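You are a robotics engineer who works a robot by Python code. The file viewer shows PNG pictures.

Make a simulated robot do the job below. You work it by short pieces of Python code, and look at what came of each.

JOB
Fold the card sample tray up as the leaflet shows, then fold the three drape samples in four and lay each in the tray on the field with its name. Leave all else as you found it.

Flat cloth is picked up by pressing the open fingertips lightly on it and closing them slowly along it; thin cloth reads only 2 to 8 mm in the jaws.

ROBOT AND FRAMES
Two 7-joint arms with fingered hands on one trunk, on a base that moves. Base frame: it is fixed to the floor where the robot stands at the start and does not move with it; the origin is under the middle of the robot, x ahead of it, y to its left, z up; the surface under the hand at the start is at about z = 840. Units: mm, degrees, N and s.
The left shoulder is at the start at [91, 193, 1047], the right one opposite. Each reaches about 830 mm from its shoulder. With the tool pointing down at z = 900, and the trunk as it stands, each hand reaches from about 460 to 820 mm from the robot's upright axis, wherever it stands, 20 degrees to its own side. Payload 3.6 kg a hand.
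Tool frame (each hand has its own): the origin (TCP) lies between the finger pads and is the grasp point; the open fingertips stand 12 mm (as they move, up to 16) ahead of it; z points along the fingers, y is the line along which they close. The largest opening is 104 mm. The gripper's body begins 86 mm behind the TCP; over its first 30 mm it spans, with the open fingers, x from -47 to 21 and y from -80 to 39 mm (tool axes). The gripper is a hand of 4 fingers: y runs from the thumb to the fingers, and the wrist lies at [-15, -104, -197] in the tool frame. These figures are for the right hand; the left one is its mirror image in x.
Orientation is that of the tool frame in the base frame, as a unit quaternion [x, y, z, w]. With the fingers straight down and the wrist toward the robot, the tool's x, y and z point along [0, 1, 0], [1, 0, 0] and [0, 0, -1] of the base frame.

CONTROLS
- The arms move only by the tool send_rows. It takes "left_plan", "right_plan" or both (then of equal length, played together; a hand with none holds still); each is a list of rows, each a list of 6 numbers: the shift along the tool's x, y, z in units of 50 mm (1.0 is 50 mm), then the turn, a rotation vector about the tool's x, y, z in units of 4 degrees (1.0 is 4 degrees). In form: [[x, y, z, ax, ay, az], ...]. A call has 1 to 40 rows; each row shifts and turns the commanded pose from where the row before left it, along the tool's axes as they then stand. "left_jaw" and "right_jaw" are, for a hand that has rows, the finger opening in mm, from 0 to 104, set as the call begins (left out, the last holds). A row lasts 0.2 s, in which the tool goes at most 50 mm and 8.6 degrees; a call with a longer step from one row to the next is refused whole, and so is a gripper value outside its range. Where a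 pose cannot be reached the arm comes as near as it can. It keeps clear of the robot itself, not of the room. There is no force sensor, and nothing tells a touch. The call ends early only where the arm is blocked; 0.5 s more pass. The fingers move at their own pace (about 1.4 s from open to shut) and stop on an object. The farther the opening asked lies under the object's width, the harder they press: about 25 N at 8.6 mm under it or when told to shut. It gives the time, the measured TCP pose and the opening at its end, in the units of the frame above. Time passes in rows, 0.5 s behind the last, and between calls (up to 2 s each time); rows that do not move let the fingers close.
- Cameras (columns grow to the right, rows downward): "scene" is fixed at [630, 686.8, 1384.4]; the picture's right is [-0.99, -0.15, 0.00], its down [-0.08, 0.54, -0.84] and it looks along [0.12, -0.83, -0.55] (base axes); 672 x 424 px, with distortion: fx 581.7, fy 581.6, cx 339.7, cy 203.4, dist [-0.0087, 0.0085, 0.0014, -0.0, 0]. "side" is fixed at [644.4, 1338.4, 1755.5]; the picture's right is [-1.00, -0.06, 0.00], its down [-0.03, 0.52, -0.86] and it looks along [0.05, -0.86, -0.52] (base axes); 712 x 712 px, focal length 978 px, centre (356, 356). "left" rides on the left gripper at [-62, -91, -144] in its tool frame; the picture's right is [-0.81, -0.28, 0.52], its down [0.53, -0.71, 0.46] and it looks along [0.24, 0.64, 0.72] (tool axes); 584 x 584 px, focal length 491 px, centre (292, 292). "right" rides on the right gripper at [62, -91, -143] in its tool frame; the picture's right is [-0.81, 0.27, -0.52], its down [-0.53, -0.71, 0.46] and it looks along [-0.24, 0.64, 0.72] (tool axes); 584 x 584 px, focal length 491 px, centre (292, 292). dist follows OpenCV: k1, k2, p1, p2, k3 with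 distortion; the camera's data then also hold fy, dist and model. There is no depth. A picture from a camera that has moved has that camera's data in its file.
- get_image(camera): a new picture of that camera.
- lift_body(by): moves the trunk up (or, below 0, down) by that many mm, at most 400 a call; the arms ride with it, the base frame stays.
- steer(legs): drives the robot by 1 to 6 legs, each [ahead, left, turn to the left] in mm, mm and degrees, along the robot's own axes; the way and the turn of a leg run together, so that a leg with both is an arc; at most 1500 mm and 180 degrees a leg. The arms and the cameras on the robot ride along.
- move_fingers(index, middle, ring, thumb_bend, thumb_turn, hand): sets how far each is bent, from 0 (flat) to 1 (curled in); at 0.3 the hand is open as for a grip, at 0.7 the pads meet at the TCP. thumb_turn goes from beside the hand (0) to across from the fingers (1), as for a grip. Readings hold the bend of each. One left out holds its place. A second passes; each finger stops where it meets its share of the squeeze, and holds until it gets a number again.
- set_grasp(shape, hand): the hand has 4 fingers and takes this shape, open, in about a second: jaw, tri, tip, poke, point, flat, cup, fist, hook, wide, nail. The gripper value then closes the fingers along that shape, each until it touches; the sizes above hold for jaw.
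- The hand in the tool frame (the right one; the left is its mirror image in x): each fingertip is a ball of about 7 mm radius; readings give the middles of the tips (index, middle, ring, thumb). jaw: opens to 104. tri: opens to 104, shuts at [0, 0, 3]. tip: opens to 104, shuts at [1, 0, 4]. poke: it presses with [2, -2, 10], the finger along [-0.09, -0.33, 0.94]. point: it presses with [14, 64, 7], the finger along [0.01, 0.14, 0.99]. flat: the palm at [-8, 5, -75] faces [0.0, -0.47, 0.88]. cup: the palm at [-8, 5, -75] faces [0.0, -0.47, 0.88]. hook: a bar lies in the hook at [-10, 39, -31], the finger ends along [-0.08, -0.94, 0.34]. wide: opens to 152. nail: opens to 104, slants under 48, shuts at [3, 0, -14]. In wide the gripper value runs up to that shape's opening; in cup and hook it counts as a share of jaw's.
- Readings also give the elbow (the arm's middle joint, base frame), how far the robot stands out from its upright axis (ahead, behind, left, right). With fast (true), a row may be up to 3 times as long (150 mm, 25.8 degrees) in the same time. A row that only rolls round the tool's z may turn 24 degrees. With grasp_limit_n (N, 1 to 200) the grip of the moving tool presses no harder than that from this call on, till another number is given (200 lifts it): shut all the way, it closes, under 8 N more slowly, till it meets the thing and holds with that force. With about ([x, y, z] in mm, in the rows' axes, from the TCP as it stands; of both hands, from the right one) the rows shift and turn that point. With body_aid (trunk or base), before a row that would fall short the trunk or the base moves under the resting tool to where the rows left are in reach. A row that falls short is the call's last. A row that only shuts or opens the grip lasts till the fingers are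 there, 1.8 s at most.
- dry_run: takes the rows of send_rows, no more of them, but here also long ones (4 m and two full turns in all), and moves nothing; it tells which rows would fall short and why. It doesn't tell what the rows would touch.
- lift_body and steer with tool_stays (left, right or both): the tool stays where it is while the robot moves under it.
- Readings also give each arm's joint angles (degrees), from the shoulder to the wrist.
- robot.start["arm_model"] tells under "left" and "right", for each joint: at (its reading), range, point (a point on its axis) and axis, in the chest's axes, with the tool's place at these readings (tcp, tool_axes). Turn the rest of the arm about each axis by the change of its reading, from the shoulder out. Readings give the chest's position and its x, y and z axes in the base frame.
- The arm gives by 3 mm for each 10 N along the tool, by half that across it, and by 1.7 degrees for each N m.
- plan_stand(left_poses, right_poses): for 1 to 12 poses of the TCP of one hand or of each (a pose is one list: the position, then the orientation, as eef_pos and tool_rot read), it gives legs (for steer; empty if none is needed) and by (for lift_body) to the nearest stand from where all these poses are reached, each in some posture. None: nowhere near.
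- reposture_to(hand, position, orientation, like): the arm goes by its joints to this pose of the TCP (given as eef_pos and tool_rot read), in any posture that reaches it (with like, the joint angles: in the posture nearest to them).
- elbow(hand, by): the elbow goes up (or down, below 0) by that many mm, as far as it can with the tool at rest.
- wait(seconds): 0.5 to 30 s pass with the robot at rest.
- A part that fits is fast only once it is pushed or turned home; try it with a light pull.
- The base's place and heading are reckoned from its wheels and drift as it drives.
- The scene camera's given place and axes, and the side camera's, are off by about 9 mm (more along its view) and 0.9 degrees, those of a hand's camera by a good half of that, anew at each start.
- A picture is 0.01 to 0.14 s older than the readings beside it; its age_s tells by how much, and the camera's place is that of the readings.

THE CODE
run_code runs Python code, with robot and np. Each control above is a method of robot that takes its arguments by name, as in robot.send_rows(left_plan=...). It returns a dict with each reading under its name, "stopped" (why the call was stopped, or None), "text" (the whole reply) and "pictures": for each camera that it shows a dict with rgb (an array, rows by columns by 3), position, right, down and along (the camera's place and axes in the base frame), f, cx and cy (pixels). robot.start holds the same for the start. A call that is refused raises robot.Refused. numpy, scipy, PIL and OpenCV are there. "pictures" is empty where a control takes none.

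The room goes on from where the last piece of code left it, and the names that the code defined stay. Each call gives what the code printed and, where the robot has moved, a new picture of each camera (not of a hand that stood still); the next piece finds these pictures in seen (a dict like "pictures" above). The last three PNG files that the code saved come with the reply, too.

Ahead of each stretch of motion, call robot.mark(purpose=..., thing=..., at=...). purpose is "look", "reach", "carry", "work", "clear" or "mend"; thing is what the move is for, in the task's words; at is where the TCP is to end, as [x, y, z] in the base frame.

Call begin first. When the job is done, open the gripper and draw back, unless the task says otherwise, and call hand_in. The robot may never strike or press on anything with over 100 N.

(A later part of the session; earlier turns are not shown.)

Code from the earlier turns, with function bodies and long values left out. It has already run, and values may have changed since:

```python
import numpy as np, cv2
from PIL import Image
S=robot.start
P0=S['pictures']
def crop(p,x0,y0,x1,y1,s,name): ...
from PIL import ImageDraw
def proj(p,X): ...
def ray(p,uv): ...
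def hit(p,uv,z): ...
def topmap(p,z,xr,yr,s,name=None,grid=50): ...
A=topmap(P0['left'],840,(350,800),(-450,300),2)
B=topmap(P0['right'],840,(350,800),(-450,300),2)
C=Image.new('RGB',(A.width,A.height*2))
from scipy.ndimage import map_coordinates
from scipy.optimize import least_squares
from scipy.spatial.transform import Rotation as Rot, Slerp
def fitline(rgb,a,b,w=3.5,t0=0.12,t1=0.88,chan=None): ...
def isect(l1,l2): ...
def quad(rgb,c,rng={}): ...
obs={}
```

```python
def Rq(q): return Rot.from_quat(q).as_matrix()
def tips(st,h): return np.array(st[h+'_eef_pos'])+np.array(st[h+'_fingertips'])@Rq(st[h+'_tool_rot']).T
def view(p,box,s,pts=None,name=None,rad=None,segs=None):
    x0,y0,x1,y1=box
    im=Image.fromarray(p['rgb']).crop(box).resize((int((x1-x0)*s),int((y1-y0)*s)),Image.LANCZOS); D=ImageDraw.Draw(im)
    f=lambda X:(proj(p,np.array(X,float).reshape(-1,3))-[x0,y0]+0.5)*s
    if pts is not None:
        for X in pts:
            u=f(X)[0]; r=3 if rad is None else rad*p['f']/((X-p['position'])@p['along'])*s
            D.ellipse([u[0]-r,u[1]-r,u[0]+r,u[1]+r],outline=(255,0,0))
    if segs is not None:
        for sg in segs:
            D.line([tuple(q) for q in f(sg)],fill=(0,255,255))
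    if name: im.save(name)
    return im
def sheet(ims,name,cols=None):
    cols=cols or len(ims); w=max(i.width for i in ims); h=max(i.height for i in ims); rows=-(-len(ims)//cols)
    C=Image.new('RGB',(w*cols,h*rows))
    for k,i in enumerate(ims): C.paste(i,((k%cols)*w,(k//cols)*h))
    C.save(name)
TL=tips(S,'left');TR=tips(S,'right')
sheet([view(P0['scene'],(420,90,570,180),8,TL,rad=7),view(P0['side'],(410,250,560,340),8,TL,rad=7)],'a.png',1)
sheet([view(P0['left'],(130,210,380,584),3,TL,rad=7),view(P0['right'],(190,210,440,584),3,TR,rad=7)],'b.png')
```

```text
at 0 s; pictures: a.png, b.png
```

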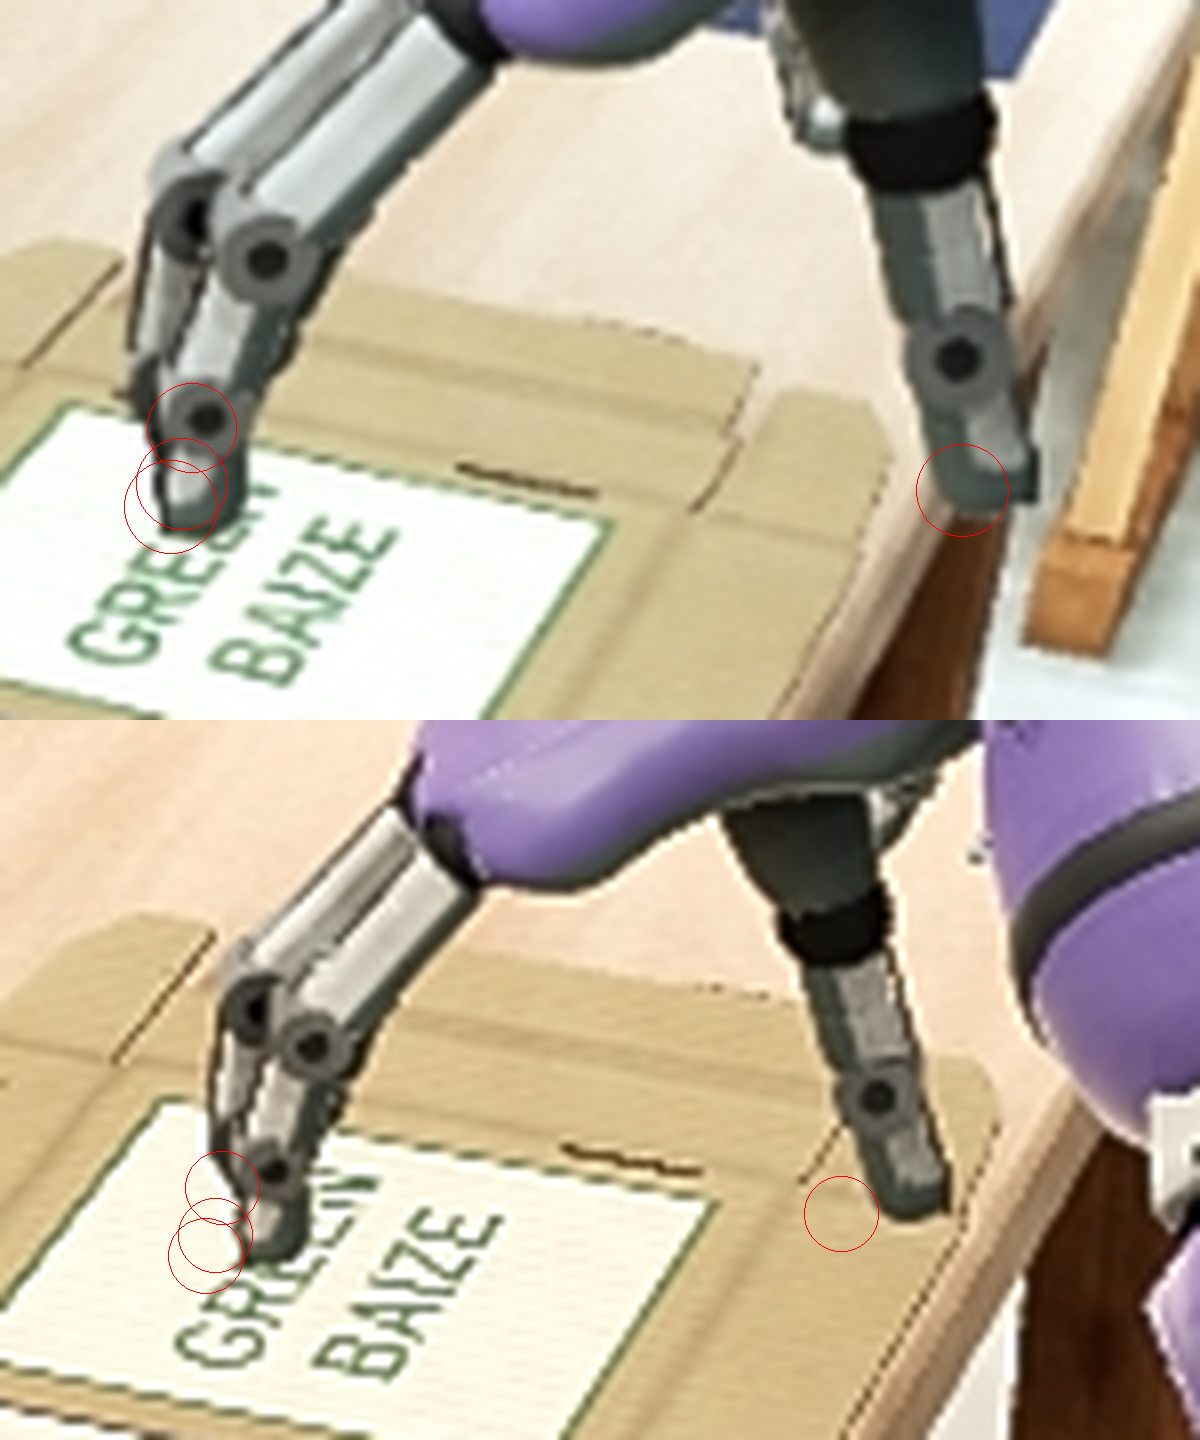

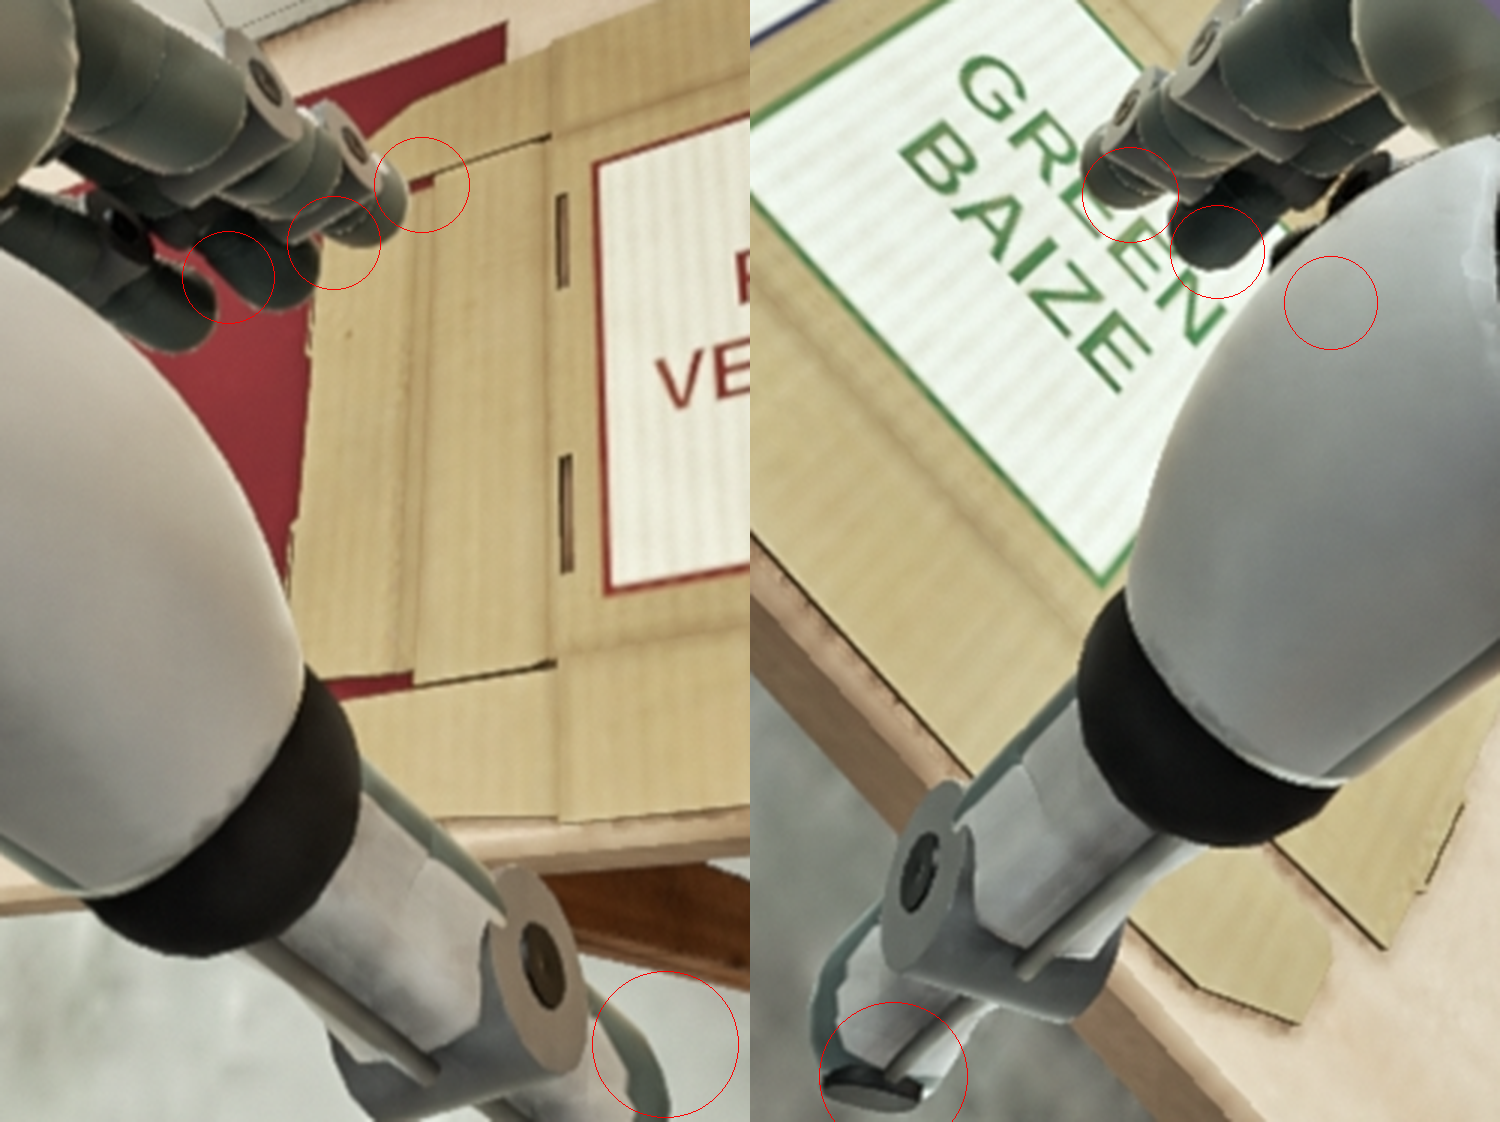

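```python
def corr(p,d):
    M=np.array([p['right'],p['down'],p['along']]).T
    U,_,Vt=np.linalg.svd(M); M=U@Vt
    M2=M@Rot.from_rotvec(np.radians(d[3:6])).as_matrix()
    q=dict(p); q['position']=p['position']+M@d[:3]; q['right'],q['down'],q['along']=M2.T
    return q
cams=['scene','side','left','right']
tipobs=[('scene',TL[2],(444.9,150.7),1.),('scene',TL[3],(542.6,148.0),1.),('side',TL[2],(443.5,313.2),1.),('side',TL[3],(523.2,307.9),1.),
 ('left',TL[0],(249.8,276.5),2),('left',TL[1],(220.8,297.5),2),('left',TL[2],(186.2,311.8),2),('left',TL[3],(329,570),6),
 ('right',TR[0],(315.8,263.5),2),('right',TR[1],(345.5,283.8),2),('right',TR[3],(234.2,549.5),6)]
def fieldpts(t,f):
    x,y,z,th,a,pitch=t; th=np.radians(th); U=np.array([np.cos(th),np.sin(th),0]);V=np.array([-np.sin(th),np.cos(th),0])
    c=np.array([x,y,z])+V*pitch*{'R':1,'B':0,'G':-1}[f]
    return np.array([c+U*i*a/2+V*j*a/2 for i,j in[(1,1),(1,-1),(-1,-1),(-1,1)]])
extra={ # points seen by both fixed cameras (on the table)
 'gA':{'scene':(344.5,64.5),'side':(330.5,208.5)},'gB':{'scene':(429.5,79),'side':(428,224.5)},'gC':{'scene':(389.5,113.5),'side':(388,268)},'gD':{'scene':(297,94),'side':(283.5,247.5)}}
def res(v):
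    t=v[:6]; C={c:corr(P0[c],v[6+6*i:12+6*i]) for i,c in enumerate(cams)}; r=[]
    for (c,f),o in obs.items(): r+=list(((proj(C[c],fieldpts(t,f))-o)/0.4).ravel())
    for c,X,uv,sg in tipobs: r+=list((proj(C[c],X[None])[0]-uv)/sg)
    for i,c in enumerate(cams):
        k=1 if i<2 else 0.6
        r+=list(v[6+6*i:9+6*i]/(np.array([5,5,9])*k)); r+=list(v[9+6*i:12+6*i]/(0.55*k))
    r.append((t[2]-843)/6)
    return np.array(r)
sol=least_squares(res,np.r_[620,-160,843,-19.4,141,157,np.zeros(24)])
cov=np.linalg.inv(sol.jac.T@sol.jac)
print(sol.x[:6].round(2),np.sqrt(np.diag(cov))[:6].round(2),sol.cost); print(sol.x[6:].reshape(4,6).round(2))
CAL={c:sol.x[6+6*i:12+6*i] for i,c in enumerate(cams)}
print(res(sol.x).round(1))
```

```text
[ 623.04 -161.23  840.66  -19.83  142.03  158.33] [0.93 0.71 1.03 0.14 0.45 0.64] 14.496513972576793
[[-4.33  4.04 -3.44  0.16 -0.08  0.46]
 [-1.23 -0.31  8.84 -0.19 -0.39  0.24]
 [ 7.89 -3.05  2.88  0.04  0.07  0.16]
 [ 1.31  3.92 -3.73 -0.1  -0.33  0.22]]
[ 0.2 -0.   0.3 -0.3 -0.1  0.2 -0.2  0.6  0.2 -0.3  0.1 -0.4 -0.2  0.
 -0.1  0.3  0.4 -0.2  0.4 -0.2 -0.2  0.1 -0.1  0.3  0.3 -0.1  0.1 -0.2
 -0.4  0.3 -0.3  0.4 -0.7  0.5  0.2  0.6  0.6 -0.4 -0.4 -0.7 -0.5 -0.2
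  0.1  0.6  0.4  0.1 -0.  -0.5 -0.6 -0.1  0.1 -0.2 -0.3 -0.2 -0.  -0.6
  0.6  0.9  0.5  0.2  0.1 -1.2 -0.7  0.7 -0.   0.8 -0.6  0.   0.6 -0.5
 -0.9  0.8 -0.4  0.3 -0.1  0.8 -0.2 -0.1  1.  -0.3 -0.7  0.4  2.6 -1.
  0.5  0.1  0.2  0.5  0.4  1.3 -0.7 -0.3 -1.   0.7 -0.4]
at 0 s; pictures: none, as the robot has not moved
```

```python
TH=np.radians(sol.x[3]); O=np.array([sol.x[0],sol.x[1],0.])
RT=Rot.from_rotvec([0,0,TH]).as_matrix()   # table frame -> base
def W(p): return np.asarray(p,float)@RT.T+O
def T(p): return (np.asarray(p,float)-O)@RT
def cam(c,p=None):
    q=corr(p if p is not None else robot.get_image(camera=c)['pictures'][c],CAL[c])
    q['position']=T(q['position'])
    for k in('right','down','along'): q[k]=q[k]@RT
    return q
C0={c:cam(c,P0[c]) for c in cams}
topmap(C0['side'],839,(-300,560),(-900,620),1.05,'a.png')
topmap(C0['left'],841,(-150,180),(50,380),4,'b.png',grid=20)
topmap(C0['scene'],841,(-150,180),(-380,380),2,'c.png',grid=20)
print(T([0,0,0]),T(S['left_eef_pos']),T(S['right_eef_pos']))
```

```text
[-640.78802441  -59.71417961    0.        ] [-142.10667163  147.7783706  1052.7       ] [-172.90214951 -184.79438617  987.7       ]
at 0 s; pictures: a.png, b.png, c.png
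```

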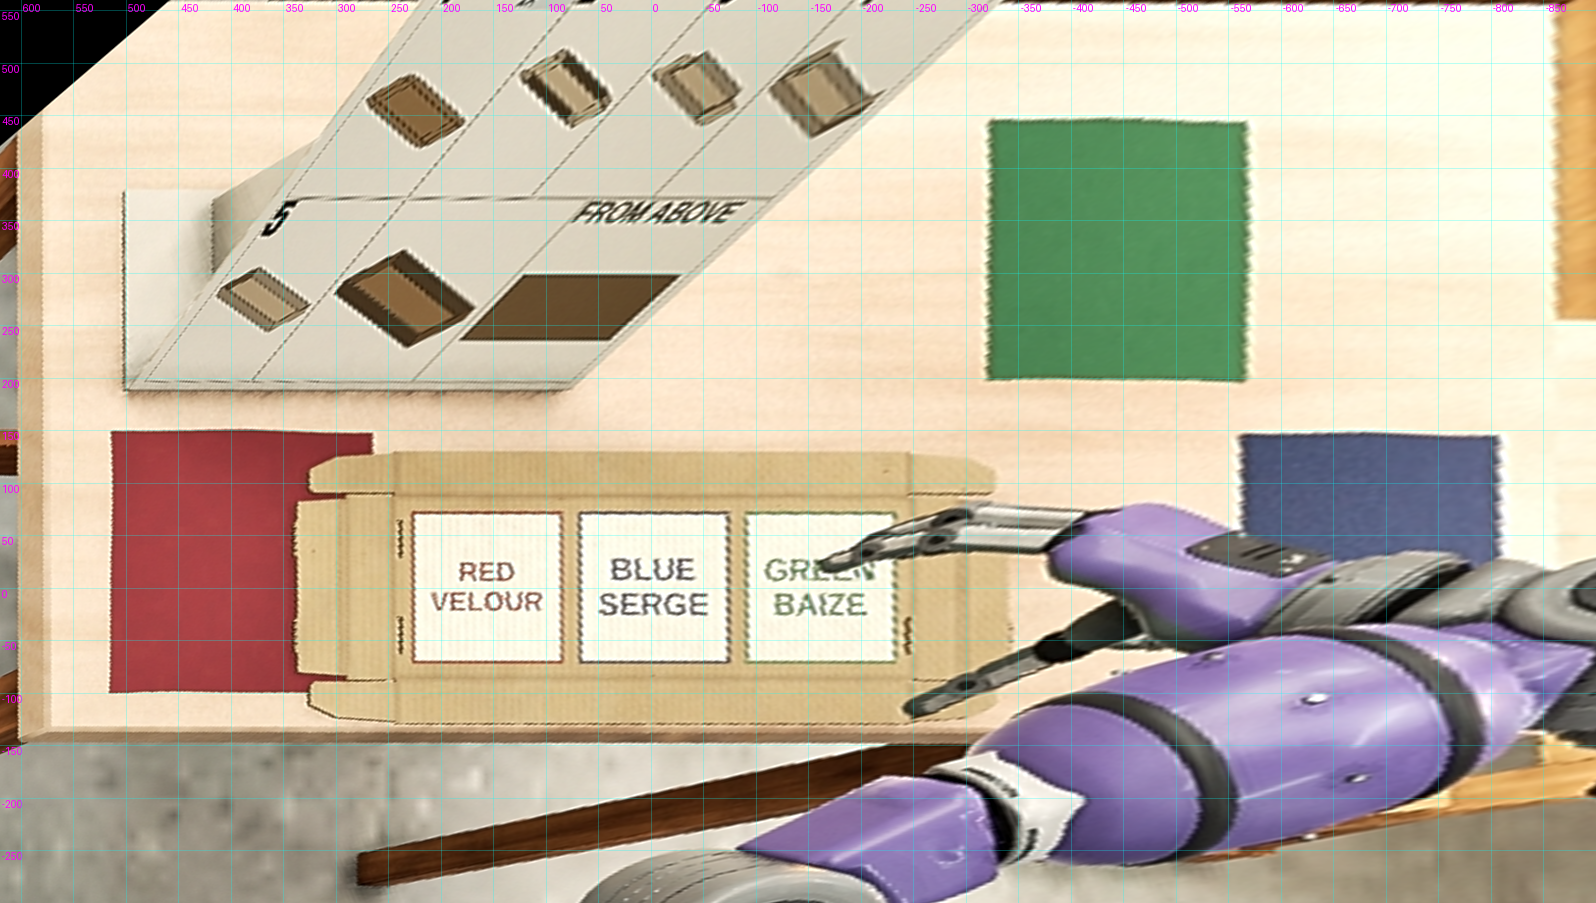

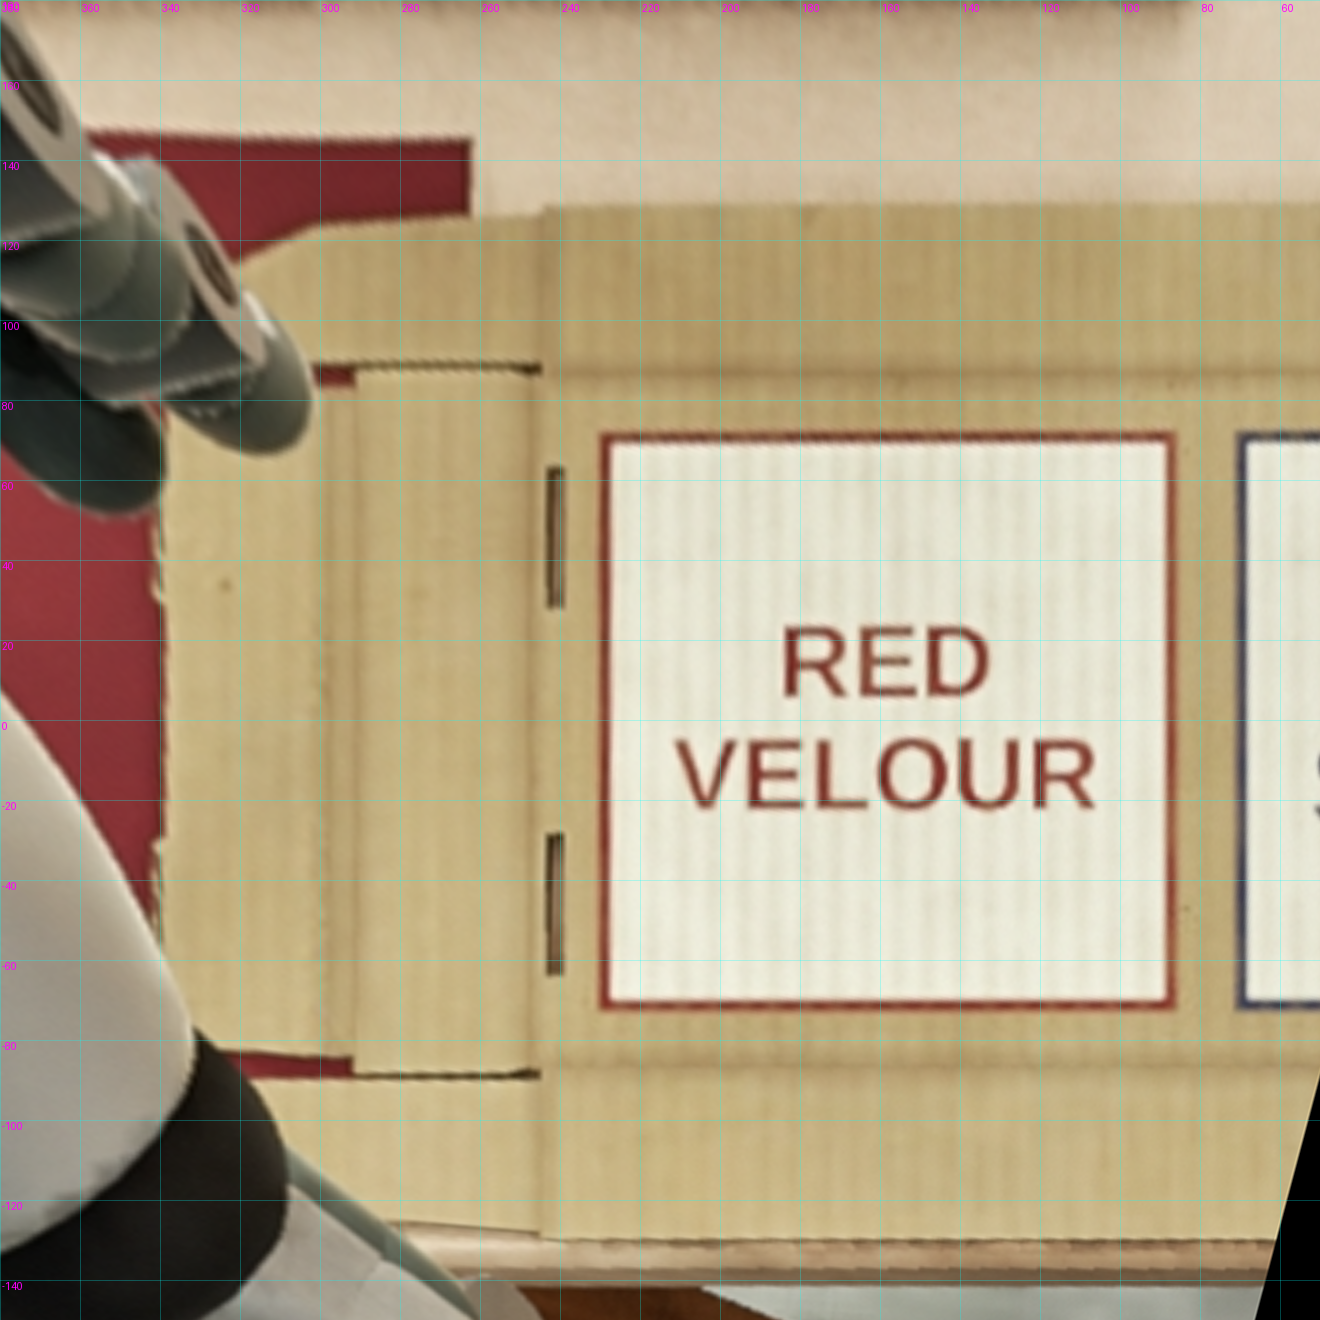

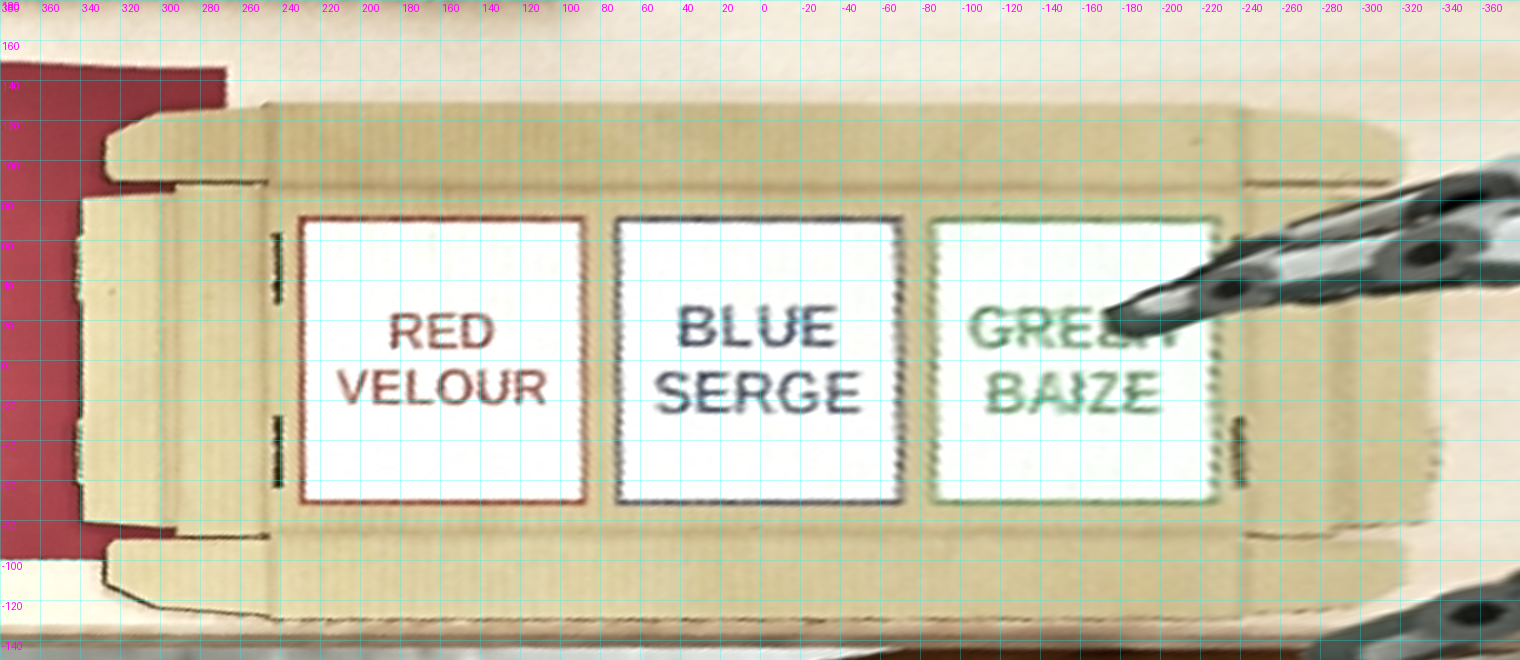

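```python
AM=S['arm_model']
def fk(h,q,full=False):
    m=AM[h]; R=np.eye(3); t=np.zeros(3); pts=[]
    for i in range(7):
        a=np.array(m['axis'][i]); a=a/np.linalg.norm(a); p=np.array(m['point'][i])
        pts.append(R@p+t)
        Ri=Rot.from_rotvec(a*np.radians(q[i]-m['at'][i])).as_matrix()
        t=R@(p-Ri@p)+t; R=R@Ri
    A=np.array(m['tool_axes']).T
    return (R@np.array(m['tcp'])+t, R@A, pts) if full else (R@np.array(m['tcp'])+t, R@A)
def chest(st): return np.array(st['chest position']),np.array(st['chest axes']).T
cp,cR=chest(S)
for h in('left','right'):
    p,R=fk(h,S[h+'_joint angles']); print(cp+cR@p, S[h+'_eef_pos'])
def ori(yaw=0,pitch=0,roll=0):
    # table frame. yaw: heading of tool y from +u (left +); pitch: + tips the fingers' end of y down (z swings toward the thumb side); roll about tool y
    R0=np.array([[0,1,0],[1,0,0],[0,0,-1.]]).T
    return Rot.from_euler('z',yaw,degrees=True).as_matrix()@R0@Rot.from_euler('x',pitch,degrees=True).as_matrix()@Rot.from_euler('y',roll,degrees=True).as_matrix()
print(ori(0,20).round(2))
def ik(h,pT,RTab,ch,q0=None):
    cp,cR=ch  # chest in the table frame
    p=cR.T@(np.array(pT,float)-cp); R=cR.T@RTab; rg=np.array(AM[h]['range'],float)
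    mid=rg.mean(1); half=(rg[:,1]-rg[:,0])/2
    if q0 is None: q0=np.array([70,50,-20,90,60,-50,50.])
    def f(q):
        a,b=fk(h,q); return np.r_[(a-p),np.degrees(Rot.from_matrix(b.T@R).as_rotvec())*3, 0.8*((q-mid)/half)**3]
    s=least_squares(f,np.clip(q0,rg[:,0]+1,rg[:,1]-1),bounds=(rg[:,0],rg[:,1]),max_nfev=80)
    return s.x, np.linalg.norm(s.fun[:6]), np.minimum(s.x-rg[:,0],rg[:,1]-s.x).min()
chT=(T(cp),RT.T@cR)
ch2=(np.array([-640+79,0,1058.]),cR)
tests=[('right',(110,-60,835),(0,10)),('right',(110,-60,835),(0,25)),('right',(-110,-60,835),(0,-10)),('left',(0,140,850),(0,0)),('right',(0,-140,850),(0,0)),
('left',(0,300,850),(-90,0)),('left',(0,300,850),(-90,-20)),('left',(0,200,890),(-90,0)),('left',(0,300,850),(90,0)),('right',(0,-300,850),(90,0)),('right',(0,-200,890),(90,0)),('right',(0,-300,850),(-90,0)),('left',(110,310,870),(0,0)),('right',(-110,-310,870),(0,0))]
for h,p,o in tests:
    out=[]
    for ch in(chT,ch2):
        q,e,m=ik(h,p,ori(*o),ch); out.append((q.round(0).tolist(),round(e,1),round(m)))
    print(h,p,o,out)
```

```text
[ 540.37069582   26.98057937 1052.86562932] [539.5, 26.0, 1052.7]
[ 399.6611951  -275.50526868  987.09234953] [397.7, -276.4, 987.7]
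[[ 0.    0.94 -0.34]
 [ 1.    0.    0.  ]
 [ 0.   -0.34 -0.94]]
right (110, -60, 835) (0, 10) [([114.0, 33.0, -67.0, 61.0, 55.0, -81.0, 44.0], np.float64(0.0), 34), ([121.0, 0.0, -70.0, 26.0, 59.0, -70.0, 26.0], np.float64(0.0), 23)]
right (110, -60, 835) (0, 25) [([124.0, 13.0, -64.0, 13.0, 60.0, -83.0, 19.0], np.float64(0.2), 11), ([125.0, -5.0, -80.0, 11.0, 76.0, -72.0, 17.0], np.float64(31.4), 9)]
right (-110, -60, 835) (0, -10) [([119.0, 54.0, -91.0, 136.0, 37.0, -97.0, 100.0], np.float64(0.0), 8), ([113.0, 38.0, -84.0, 127.0, 34.0, -92.0, 85.0], np.float64(0.0), 17)]
left (0, 140, 850) (0, 0) [([116.0, 15.0, -75.0, 74.0, 55.0, -70.0, 39.0], np.float64(0.0), 38), ([111.0, 39.0, -70.0, 97.0, 50.0, -80.0, 54.0], np.float64(0.0), 35)]
right (0, -140, 850) (0, 0) [([113.0, 63.0, -74.0, 111.0, 52.0, -81.0, 67.0], np.float64(0.0), 33), ([112.0, 39.0, -70.0, 97.0, 50.0, -80.0, 54.0], np.float64(0.0), 35)]
left (0, 300, 850) (-90, 0) [([124.0, 7.0, -66.0, 11.0, 101.0, -90.0, -104.0], np.float64(49.1), 9), ([120.0, 32.0, -65.0, 25.0, 105.0, -99.0, -94.0], np.float64(0.0), 16)]
left (0, 300, 850) (-90, -20) [([120.0, 12.0, -61.0, 11.0, 114.0, -91.0, -106.0], np.float64(65.9), 9), ([118.0, 31.0, -60.0, 11.0, 118.0, -103.0, -104.0], np.float64(13.6), 9)]
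left (0, 200, 890) (-90, 0) [([128.0, -1.0, -70.0, 11.0, 107.0, -92.0, -94.0], np.float64(31.4), 9), ([121.0, 33.0, -68.0, 48.0, 110.0, -92.0, -73.0], np.float64(0.0), 23)]
left (0, 300, 850) (90, 0) [([125.0, -10.0, -82.0, 11.0, 44.0, -91.0, 91.0], np.float64(2.1), 9), ([134.0, 32.0, -107.0, 68.0, 71.0, -103.0, 123.0], np.float64(0.0), 12)]
right (0, -300, 850) (90, 0) [([105.0, 70.0, -59.0, 64.0, 115.0, -89.0, -76.0], np.float64(0.0), 26), ([120.0, 32.0, -65.0, 25.0, 105.0, -99.0, -94.0], np.float64(0.0), 16)]
right (0, -200, 890) (90, 0) [([112.0, 64.0, -61.0, 74.0, 112.0, -86.0, -60.0], np.float64(0.0), 29), ([121.0, 33.0, -68.0, 48.0, 109.0, -92.0, -73.0], np.float64(0.0), 23)]
right (0, -300, 850) (-90, 0) [([137.0, 59.0, -106.0, 87.0, 70.0, -111.0, 134.0], np.float64(0.0), 4), ([134.0, 32.0, -107.0, 68.0, 71.0, -103.0, 123.0], np.float64(0.0), 12)]
left (110, 310, 870) (0, 0) [([124.0, 0.0, -65.0, 11.0, 71.0, -49.0, -11.0], np.float64(30.3), 9), ([114.0, 35.0, -57.0, 51.0, 59.0, -68.0, 11.0], np.float64(0.0), 47)]
right (-110, -310, 870) (0, 0) [([-12.0, 73.0, 59.0, 132.0, 62.0, -80.0, 46.0], np.float64(0.0), 12), ([93.0, 75.0, -49.0, 119.0, 63.0, -74.0, 42.0], np.float64(0.0), 25)]
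at 0 s; pictures: none, as the robot has not moved
```

```python
tests=[('right',(110,-60,835),(0,10)),('right',(110,-60,835),(0,25)),('right',(-110,-60,835),(0,-10)),('right',(-110,-100,835),(0,-25)),('left',(0,140,850),(0,0)),
('left',(0,320,840),(-90,0)),('left',(0,320,840),(-90,-20)),('left',(0,200,890),(-90,0)),('left',(0,250,870),(-90,25)),('left',(0,320,840),(90,10)),('left',(110,310,870),(0,0)),('right',(-110,-310,870),(0,0)),('left',(-60,300,870),(0,0))]
for h,p,o in tests:
    out=[]
    for ub in(-610,-570,-530):
        q,e,m=ik(h,p,ori(*o),(np.array([ub+79,0,1058.]),cR)); out.append((q.round(0).astype(int).tolist(),int(e),round(m)))
    print(h,p,o,out)
help(robot.mark); help(robot.send_rows); help(robot.steer); help(robot.dry_run)
sheet([view(C0['side'],(520,300,712,712),2.5),view(C0['scene'],(460,130,672,424),3.5)],'a.png')
```

```text
right (110, -60, 835) (0, 10) [([120, 11, -75, 50, 60, -75, 39], 0, 34), ([120, 19, -80, 68, 62, -78, 49], 0, 37), ([121, 25, -83, 82, 62, -80, 58], 0, 35)]
right (110, -60, 835) (0, 25) [([126, -6, -84, 11, 80, -77, 17], 13, 9), ([124, 7, -81, 39, 75, -84, 32], 0, 30), ([125, 17, -86, 61, 79, -84, 44], 0, 31)]
right (-110, -60, 835) (0, -10) [([115, 39, -87, 133, 35, -95, 91], 0, 11), ([123, 38, -96, 141, 37, -97, 101], 0, 3), ([138, 31, -109, 144, 46, -95, 116], 12, 0)]
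right (-110, -100, 835) (0, -25) [([55, 24, -35, 142, -8, -95, 40], 0, 2), ([43, 3, -28, 144, -23, -96, 18], 22, 0), ([151, 14, -132, 144, 41, -98, 141], 48, 0)]
left (0, 140, 850) (0, 0) [([112, 43, -72, 105, 51, -81, 59], 0, 34), ([111, 47, -72, 115, 51, -85, 64], 0, 29), ([118, 52, -81, 124, 53, -83, 73], 0, 20)]
left (0, 320, 840) (-90, 0) [([116, 44, -69, 44, 112, -95, -88], 0, 20), ([112, 54, -68, 63, 115, -91, -81], 0, 24), ([108, 63, -66, 77, 116, -88, -76], 0, 27)]
left (0, 320, 840) (-90, -20) [([116, 33, -53, 11, 111, -108, -106], 3, 7), ([103, 50, -53, 47, 123, -99, -91], 0, 16), ([94, 59, -47, 64, 127, -95, -86], 0, 20)]
left (0, 200, 890) (-90, 0) [([119, 40, -68, 63, 111, -89, -66], 0, 26), ([116, 48, -67, 78, 113, -86, -60], 0, 29), ([113, 55, -65, 90, 113, -84, -55], 0, 31)]
left (0, 250, 870) (-90, 25) [([127, 39, -84, 66, 99, -92, -62], 0, 23), ([127, 46, -84, 80, 100, -91, -55], 0, 24), ([126, 53, -83, 93, 100, -90, -49], 0, 25)]
left (0, 320, 840) (90, 10) [([133, 44, -101, 78, 74, -100, 123], 0, 15), ([134, 50, -102, 91, 75, -102, 129], 0, 13), ([135, 56, -101, 102, 75, -104, 134], 0, 11)]
left (110, 310, 870) (0, 0) [([113, 43, -61, 65, 61, -69, 19], 0, 46), ([111, 51, -64, 80, 62, -70, 26], 0, 45), ([110, 58, -64, 92, 63, -71, 32], 0, 44)]
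right (-110, -310, 870) (0, 0) [([98, 81, -56, 125, 65, -71, 45], 0, 19), ([81, 89, -41, 133, 66, -68, 48], 0, 11), ([67, 103, -32, 141, 67, -57, 54], 0, 3)]
left (-60, 300, 870) (0, 0) [([106, 72, -63, 115, 63, -72, 43], 0, 29), ([97, 78, -55, 124, 64, -73, 46], 0, 20), ([93, 85, -51, 132, 65, -71, 49], 0, 12)]
Help on function call in module __main__:

call(**given)

Help on function call in module __main__:

call(**given)

Help on function call in module __main__:

call(**given)

Help on function call in module __main__:

call(**given)
at 0 s; pictures: a.png
```

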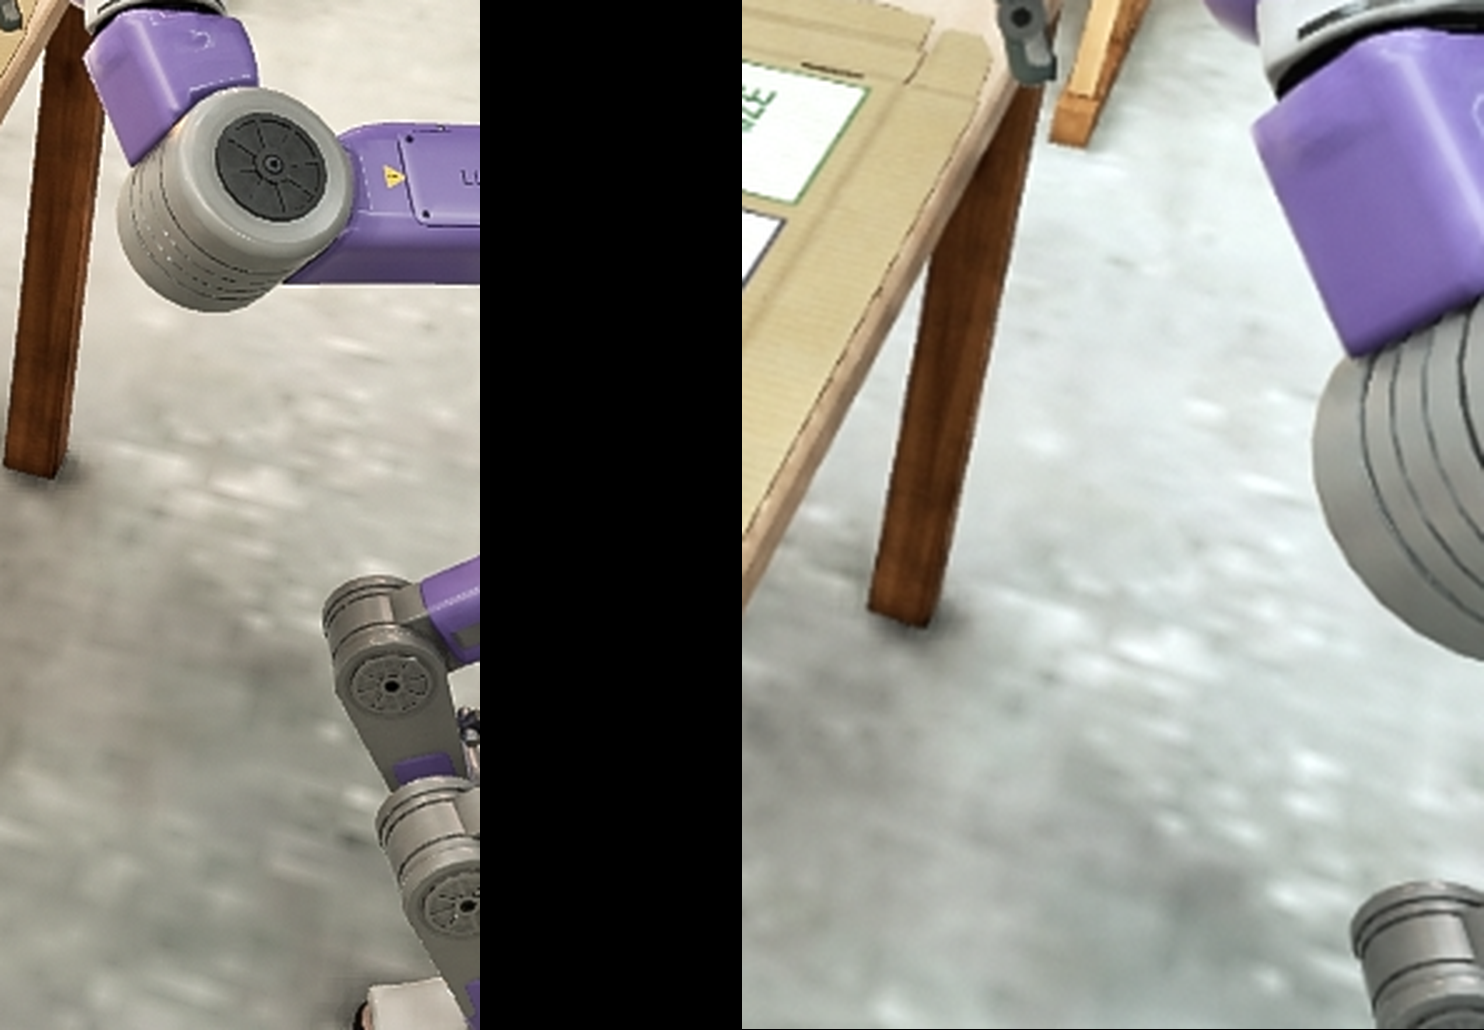

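```python
def legto(st,u,v,hd=0):
    x,y,a=st['robot x, y, heading']; g=W([u,v,0]); turn=(np.degrees(TH)+hd)-a
    d=Rot.from_euler('z',-(a+turn/2),degrees=True).apply([g[0]-x,g[1]-y,0]); k=np.sinc(turn/360)
    return [float(d[0]/k),float(d[1]/k),float(turn)]
leg=legto(S,-590,0); print(leg)
robot.mark(purpose='reach',thing='card sample tray',at=W([-46,28,1052]).round().tolist())
st=robot.steer(legs=[leg]); print(st['text'])
```

```text
[64.65875308177854, 52.7457355408784, -20.03222901068163]
t: 1.6
left_eef_pos: [590.7, -120.3, 1053.3]
left_tool_rot: [0.819, 0.573, 0.0, 0.0]
left_opening: 103.6
left_shape: jaw
left_bend: [0.3, 0.3, 0.3, 0.3, 0.97]
left_fingertips: [[-5.8, 57.5, 3.1], [11.1, 59.0, 4.3], [27.5, 61.1, -0.2], [0.1, -59.0, 2.2]]
left_joint angles: [128.8, 19.2, -54.7, 100.9, 60.1, -115.2, 64.8]
left_elbow: [537.2, 160.9, 1080.5]
right_eef_pos: [355.3, -354.8, 987.3]
right_tool_rot: [0.819, 0.574, 0.0, 0.0]
right_opening: 103.6
right_shape: jaw
right_bend: [0.3, 0.3, 0.3, 0.3, 0.97]
right_fingertips: [[5.9, 58.1, 3.5], [-10.5, 59.0, 4.1], [-28.8, 59.2, -0.3], [-0.3, -59.4, 1.6]]
right_joint angles: [53.4, 105.3, 9.7, 139.4, 91.9, -72.5, 52.9]
right_elbow: [-10.0, -452.6, 1140.1]
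trunk travel left (down, up): [-275.0, 261.0]
robot x, y, heading: [73.8, 37.6, -19.9]
stands out: [615.0, 289.0, 343.0, 567.0]
chest position: [145.0, 15.6, 1058.7]
chest axes: [[0.7653, -0.2787, -0.5802], [0.3422, 0.9396, 0.0001], [0.5452, -0.1986, 0.8145]]
at 2 s; pictures: scene, right, left, side
```

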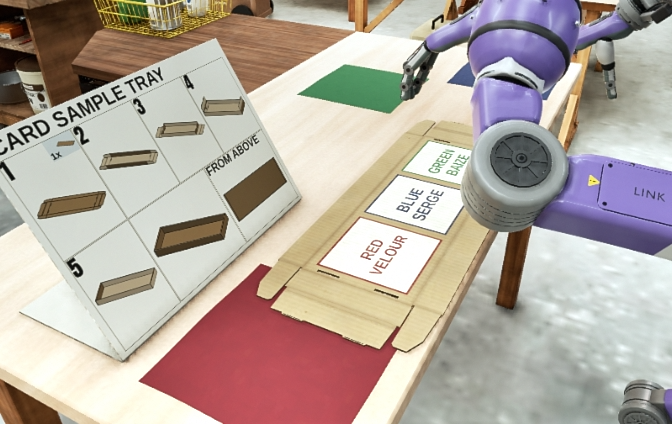

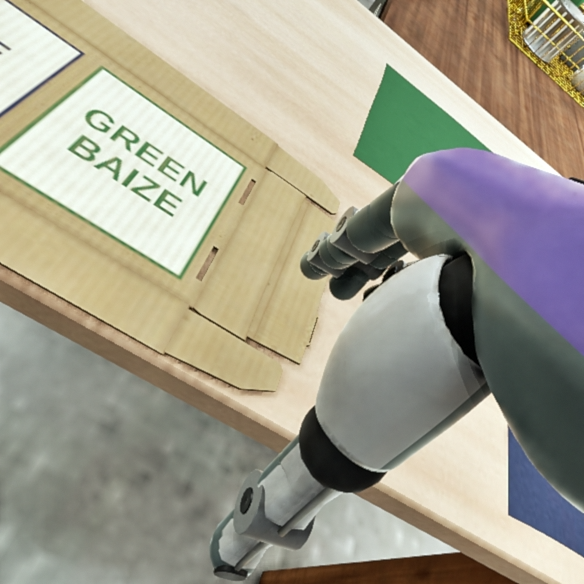

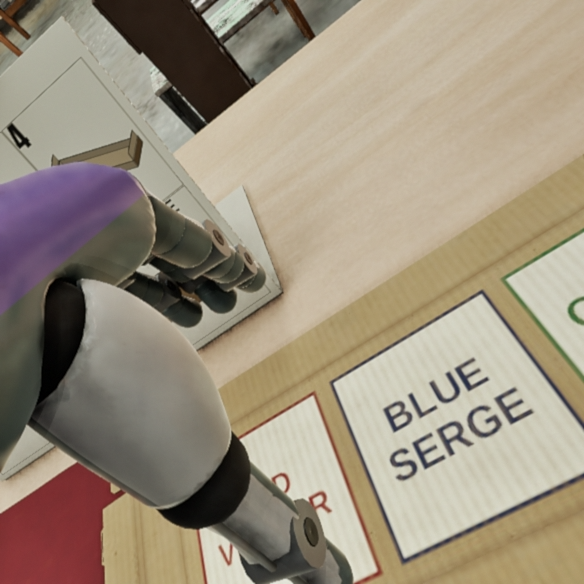

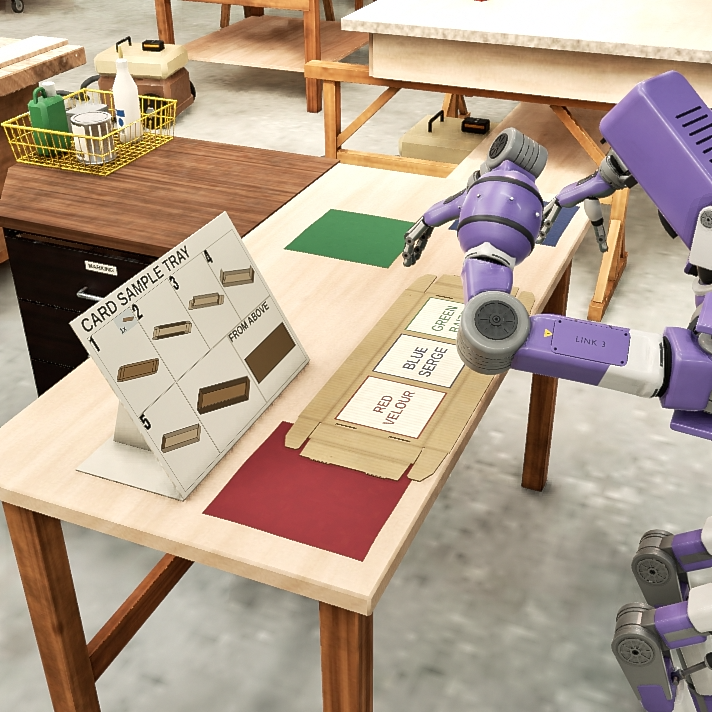

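```python
P1=dict(seen); S1=st
def autoquad(p,c,f,rng={}):
    uv=proj(corr(p,CAL[c]),fieldpts(sol.x[:6],f)); return quad(p['rgb'],uv,rng),uv
O2=[(P0[c],c,0,f,o) for (c,f),o in obs.items()]
o=quad(P1['right']['rgb'],[(102,67),(245,168),(182,279),(-6,163)],{2:(0.1,0.8),3:(0.2,0.9)}); O2.append((P1['right'],'right',1,'G',o)); print(o,proj(corr(P1['right'],CAL['right']),fieldpts(sol.x[:6],'G')))
o=quad(P1['left']['rgb'],[(331,382),(483,291),(606,466),(403,562)],{1:(0.1,0.7),2:(0.25,0.9)}); O2.append((P1['left'],'left',1,'B',o)); print(o,proj(corr(P1['left'],CAL['left']),fieldpts(sol.x[:6],'B')))
o,uv=autoquad(P0['side'],'side','G',{0:(0.1,0.7),1:(0.4,0.9)}); O2.append((P0['side'],'side',0,'G',o)); print(o,uv)
o,uv=autoquad(P0['scene'],'scene','G',{0:(0.1,0.7),1:(0.45,0.9)}); O2.append((P0['scene'],'scene',0,'G',o)); print(o,uv)
def drift(p,d):
    R=Rot.from_euler('z',d[2],degrees=True).as_matrix(); c=np.array([600,-160,0.]); q=dict(p)
    q['position']=R@(p['position']-c)+c+[d[0],d[1],0]
    for k in('right','down','along'): q[k]=R@p[k]
    return q
def res2(v):
    t=v[:6]; r=[]; D={c:v[6+6*i:12+6*i] for i,c in enumerate(cams)}
    for p,c,ep,f,o in O2:
        q=corr(p,D[c]); 
        if ep==1: q=drift(q,v[30:33])
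        X=fieldpts(t,f); X[:,2]+=v[33]*T(X)[:,1]/247
        r+=list(((proj(q,X)-o)/0.4).ravel())
    for c,X,uv,sg in tipobs: r+=list((proj(corr(P0[c],D[c]),X[None])[0]-uv)/sg)
    for i,c in enumerate(cams):
        k=1 if i<2 else 0.6
        r+=list(D[c][:3]/(np.array([5,5,9])*k)); r+=list(D[c][3:]/(0.55*k))
    r+=list(v[30:33]/[4,4,0.5]); r.append(v[33]/2); r.append((t[2]-843)/6)
    return np.array(r)
sol2=least_squares(res2,np.r_[sol.x,0,0,0,0]); cov=np.linalg.inv(sol2.jac.T@sol2.jac); sd=np.sqrt(np.diag(cov))
print(sol2.x[:6].round(2),sd[:6].round(2),sol2.cost); print(sol2.x[6:30].reshape(4,6).round(2)); print(sol2.x[30:].round(2),sd[30:].round(2))
```

```text
[[102.02817218  66.79769258]
 [245.07534573 167.12775671]
 [179.48337823 277.51439927]
 [-11.99313418 160.38343617]] [[105.31341117  68.32719983]
 [248.05662725 168.78680038]
 [182.55323028 278.83806649]
 [ -8.36897455 161.40769129]]
[[330.65872469 381.92337382]
 [481.47910497 291.0530704 ]
 [610.71747865 461.961295  ]
 [403.02498733 561.10237904]] [[331.38791225 379.46155632]
 [483.41671174 288.69567234]
 [612.1087414  459.65808171]
 [403.18301666 558.13020061]]
[[404.33359837 329.27506804]
 [427.65126833 299.66716888]
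 [501.43812151 306.10847502]
 [477.20385148 343.98025541]] [[404.43703373 329.16346296]
 [429.9642919  296.55132174]
 [499.00643408 309.68387869]
 [477.08068662 344.00039988]]
[[400.87111071 170.27696305]
 [424.91650297 143.49506791]
 [498.34730276 151.46882399]
 [474.65770357 188.17415013]] [[401.13500089 169.9250285 ]
 [428.15536908 139.73017522]
 [496.21425406 154.6840409 ]
 [474.63543939 188.02857454]]
[ 622.94 -161.28  841.55  -19.98  141.93  157.42] [0.87 0.64 0.96 0.13 0.4  0.52] 228.55145047546551
[[-2.61  5.78  1.38  0.4  -0.12  1.03]
 [ 2.73  1.13 19.   -0.08 -0.49  0.83]
 [ 7.56 -2.87  1.86  0.23  0.13  0.29]
 [ 1.52  3.75 -4.57 -0.14 -0.31  0.33]]
[ 0.47 -1.43 -0.27  0.48] [0.51 0.5  0.08 0.45]
at 2 s; pictures: none, as the robot has not moved
```

```python
def res2(v):
    t=v[:6]; r=[]; D={c:v[6+6*i:12+6*i] for i,c in enumerate(cams)}
    for p,c,ep,f,o in O2:
        q=corr(p,D[c]); 
        if ep==1: q=drift(q,v[30:33])
        X=fieldpts(t,f); X[:,2]+=v[33]*T(X)[:,1]/247
        e=(proj(q,X)-o)/0.4
        if f=='G' and c in('side','scene'): e=e[[0,3]]
        r+=list(e.ravel())
    for c,X,uv,sg in tipobs: r+=list((proj(corr(P0[c],D[c]),X[None])[0]-uv)/sg)
    for i,c in enumerate(cams):
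        k=1 if i<2 else 0.6
        r+=list(D[c][:3]/(np.array([5,5,9])*k)); r+=list(D[c][3:]/(0.55*k))
    r+=list(v[30:33]/[4,4,0.5]); r.append(v[33]/2); r.append((t[2]-843)/6)
    return np.array(r)
sol2=least_squares(res2,np.r_[sol.x,0,0,0,0]); cov=np.linalg.inv(sol2.jac.T@sol2.jac); sd=np.sqrt(np.diag(cov))
print(sol2.x[:6].round(2),sd[:6].round(2),sol2.cost); print(sol2.x[6:30].reshape(4,6).round(2)); print(sol2.x[30:].round(2),sd[30:].round(2))
CAL={c:sol2.x[6+6*i:12+6*i] for i,c in enumerate(cams)}
TH0=np.radians(sol2.x[3]); O0=np.array([sol2.x[0],sol2.x[1],0.]); RT0=Rot.from_rotvec([0,0,TH0]).as_matrix()
d=sol2.x[30:33]; Rd=Rot.from_euler('z',d[2],degrees=True).as_matrix(); c_=np.array([600,-160,0.])
O=Rd.T@(O0-c_-[d[0],d[1],0])+c_; TH=TH0-np.radians(d[2]); RT=Rot.from_rotvec([0,0,TH]).as_matrix()
def cam(c,p=None):
    q=corr(p if p is not None else robot.get_image(camera=c)['pictures'][c],CAL[c])
    o,R=(O0,RT0) if c in('scene','side') else (O,RT)
    q['position']=(q['position']-o)@R
    for k in('right','down','along'): q[k]=q[k]@R
    return q
C1={c:cam(c,P1[c]) for c in cams}
topmap(C1['right'],840.5,(-150,180),(-380,-50),4,'a.png',grid=20)
crop(P1['right'],150,130,350,410,5,'b.png')
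print(C1['scene']['position'],C1['side']['position'],T(st['left_eef_pos']),T(st['right_eef_pos']))
```

```text
[ 622.8  -161.09  840.45  -19.83  141.83  157.8 ] [0.88 0.64 0.97 0.14 0.41 0.53] 20.41198876314719
[[-3.910e+00  3.890e+00 -1.860e+00  1.500e-01 -7.000e-02  4.600e-01]
 [-5.100e-01 -1.130e+00  1.182e+01 -2.200e-01 -4.000e-01  2.400e-01]
 [ 7.390e+00 -3.270e+00  2.860e+00 -1.000e-02  1.900e-01  2.300e-01]
 [ 1.460e+00  3.800e+00 -3.800e+00 -1.500e-01 -3.500e-01  1.700e-01]]
[ 0.61 -1.83 -0.23  0.04] [0.52 0.5  0.08 0.47]
[-279.21716583  805.13758788 1382.15208686] [-483.78387324 1408.22634838 1750.37023914] [ -42.70576639   26.05100133 1053.3       ] [-185.76189867 -273.84623609  987.3       ]
at 2 s; pictures: a.png, b.png
```

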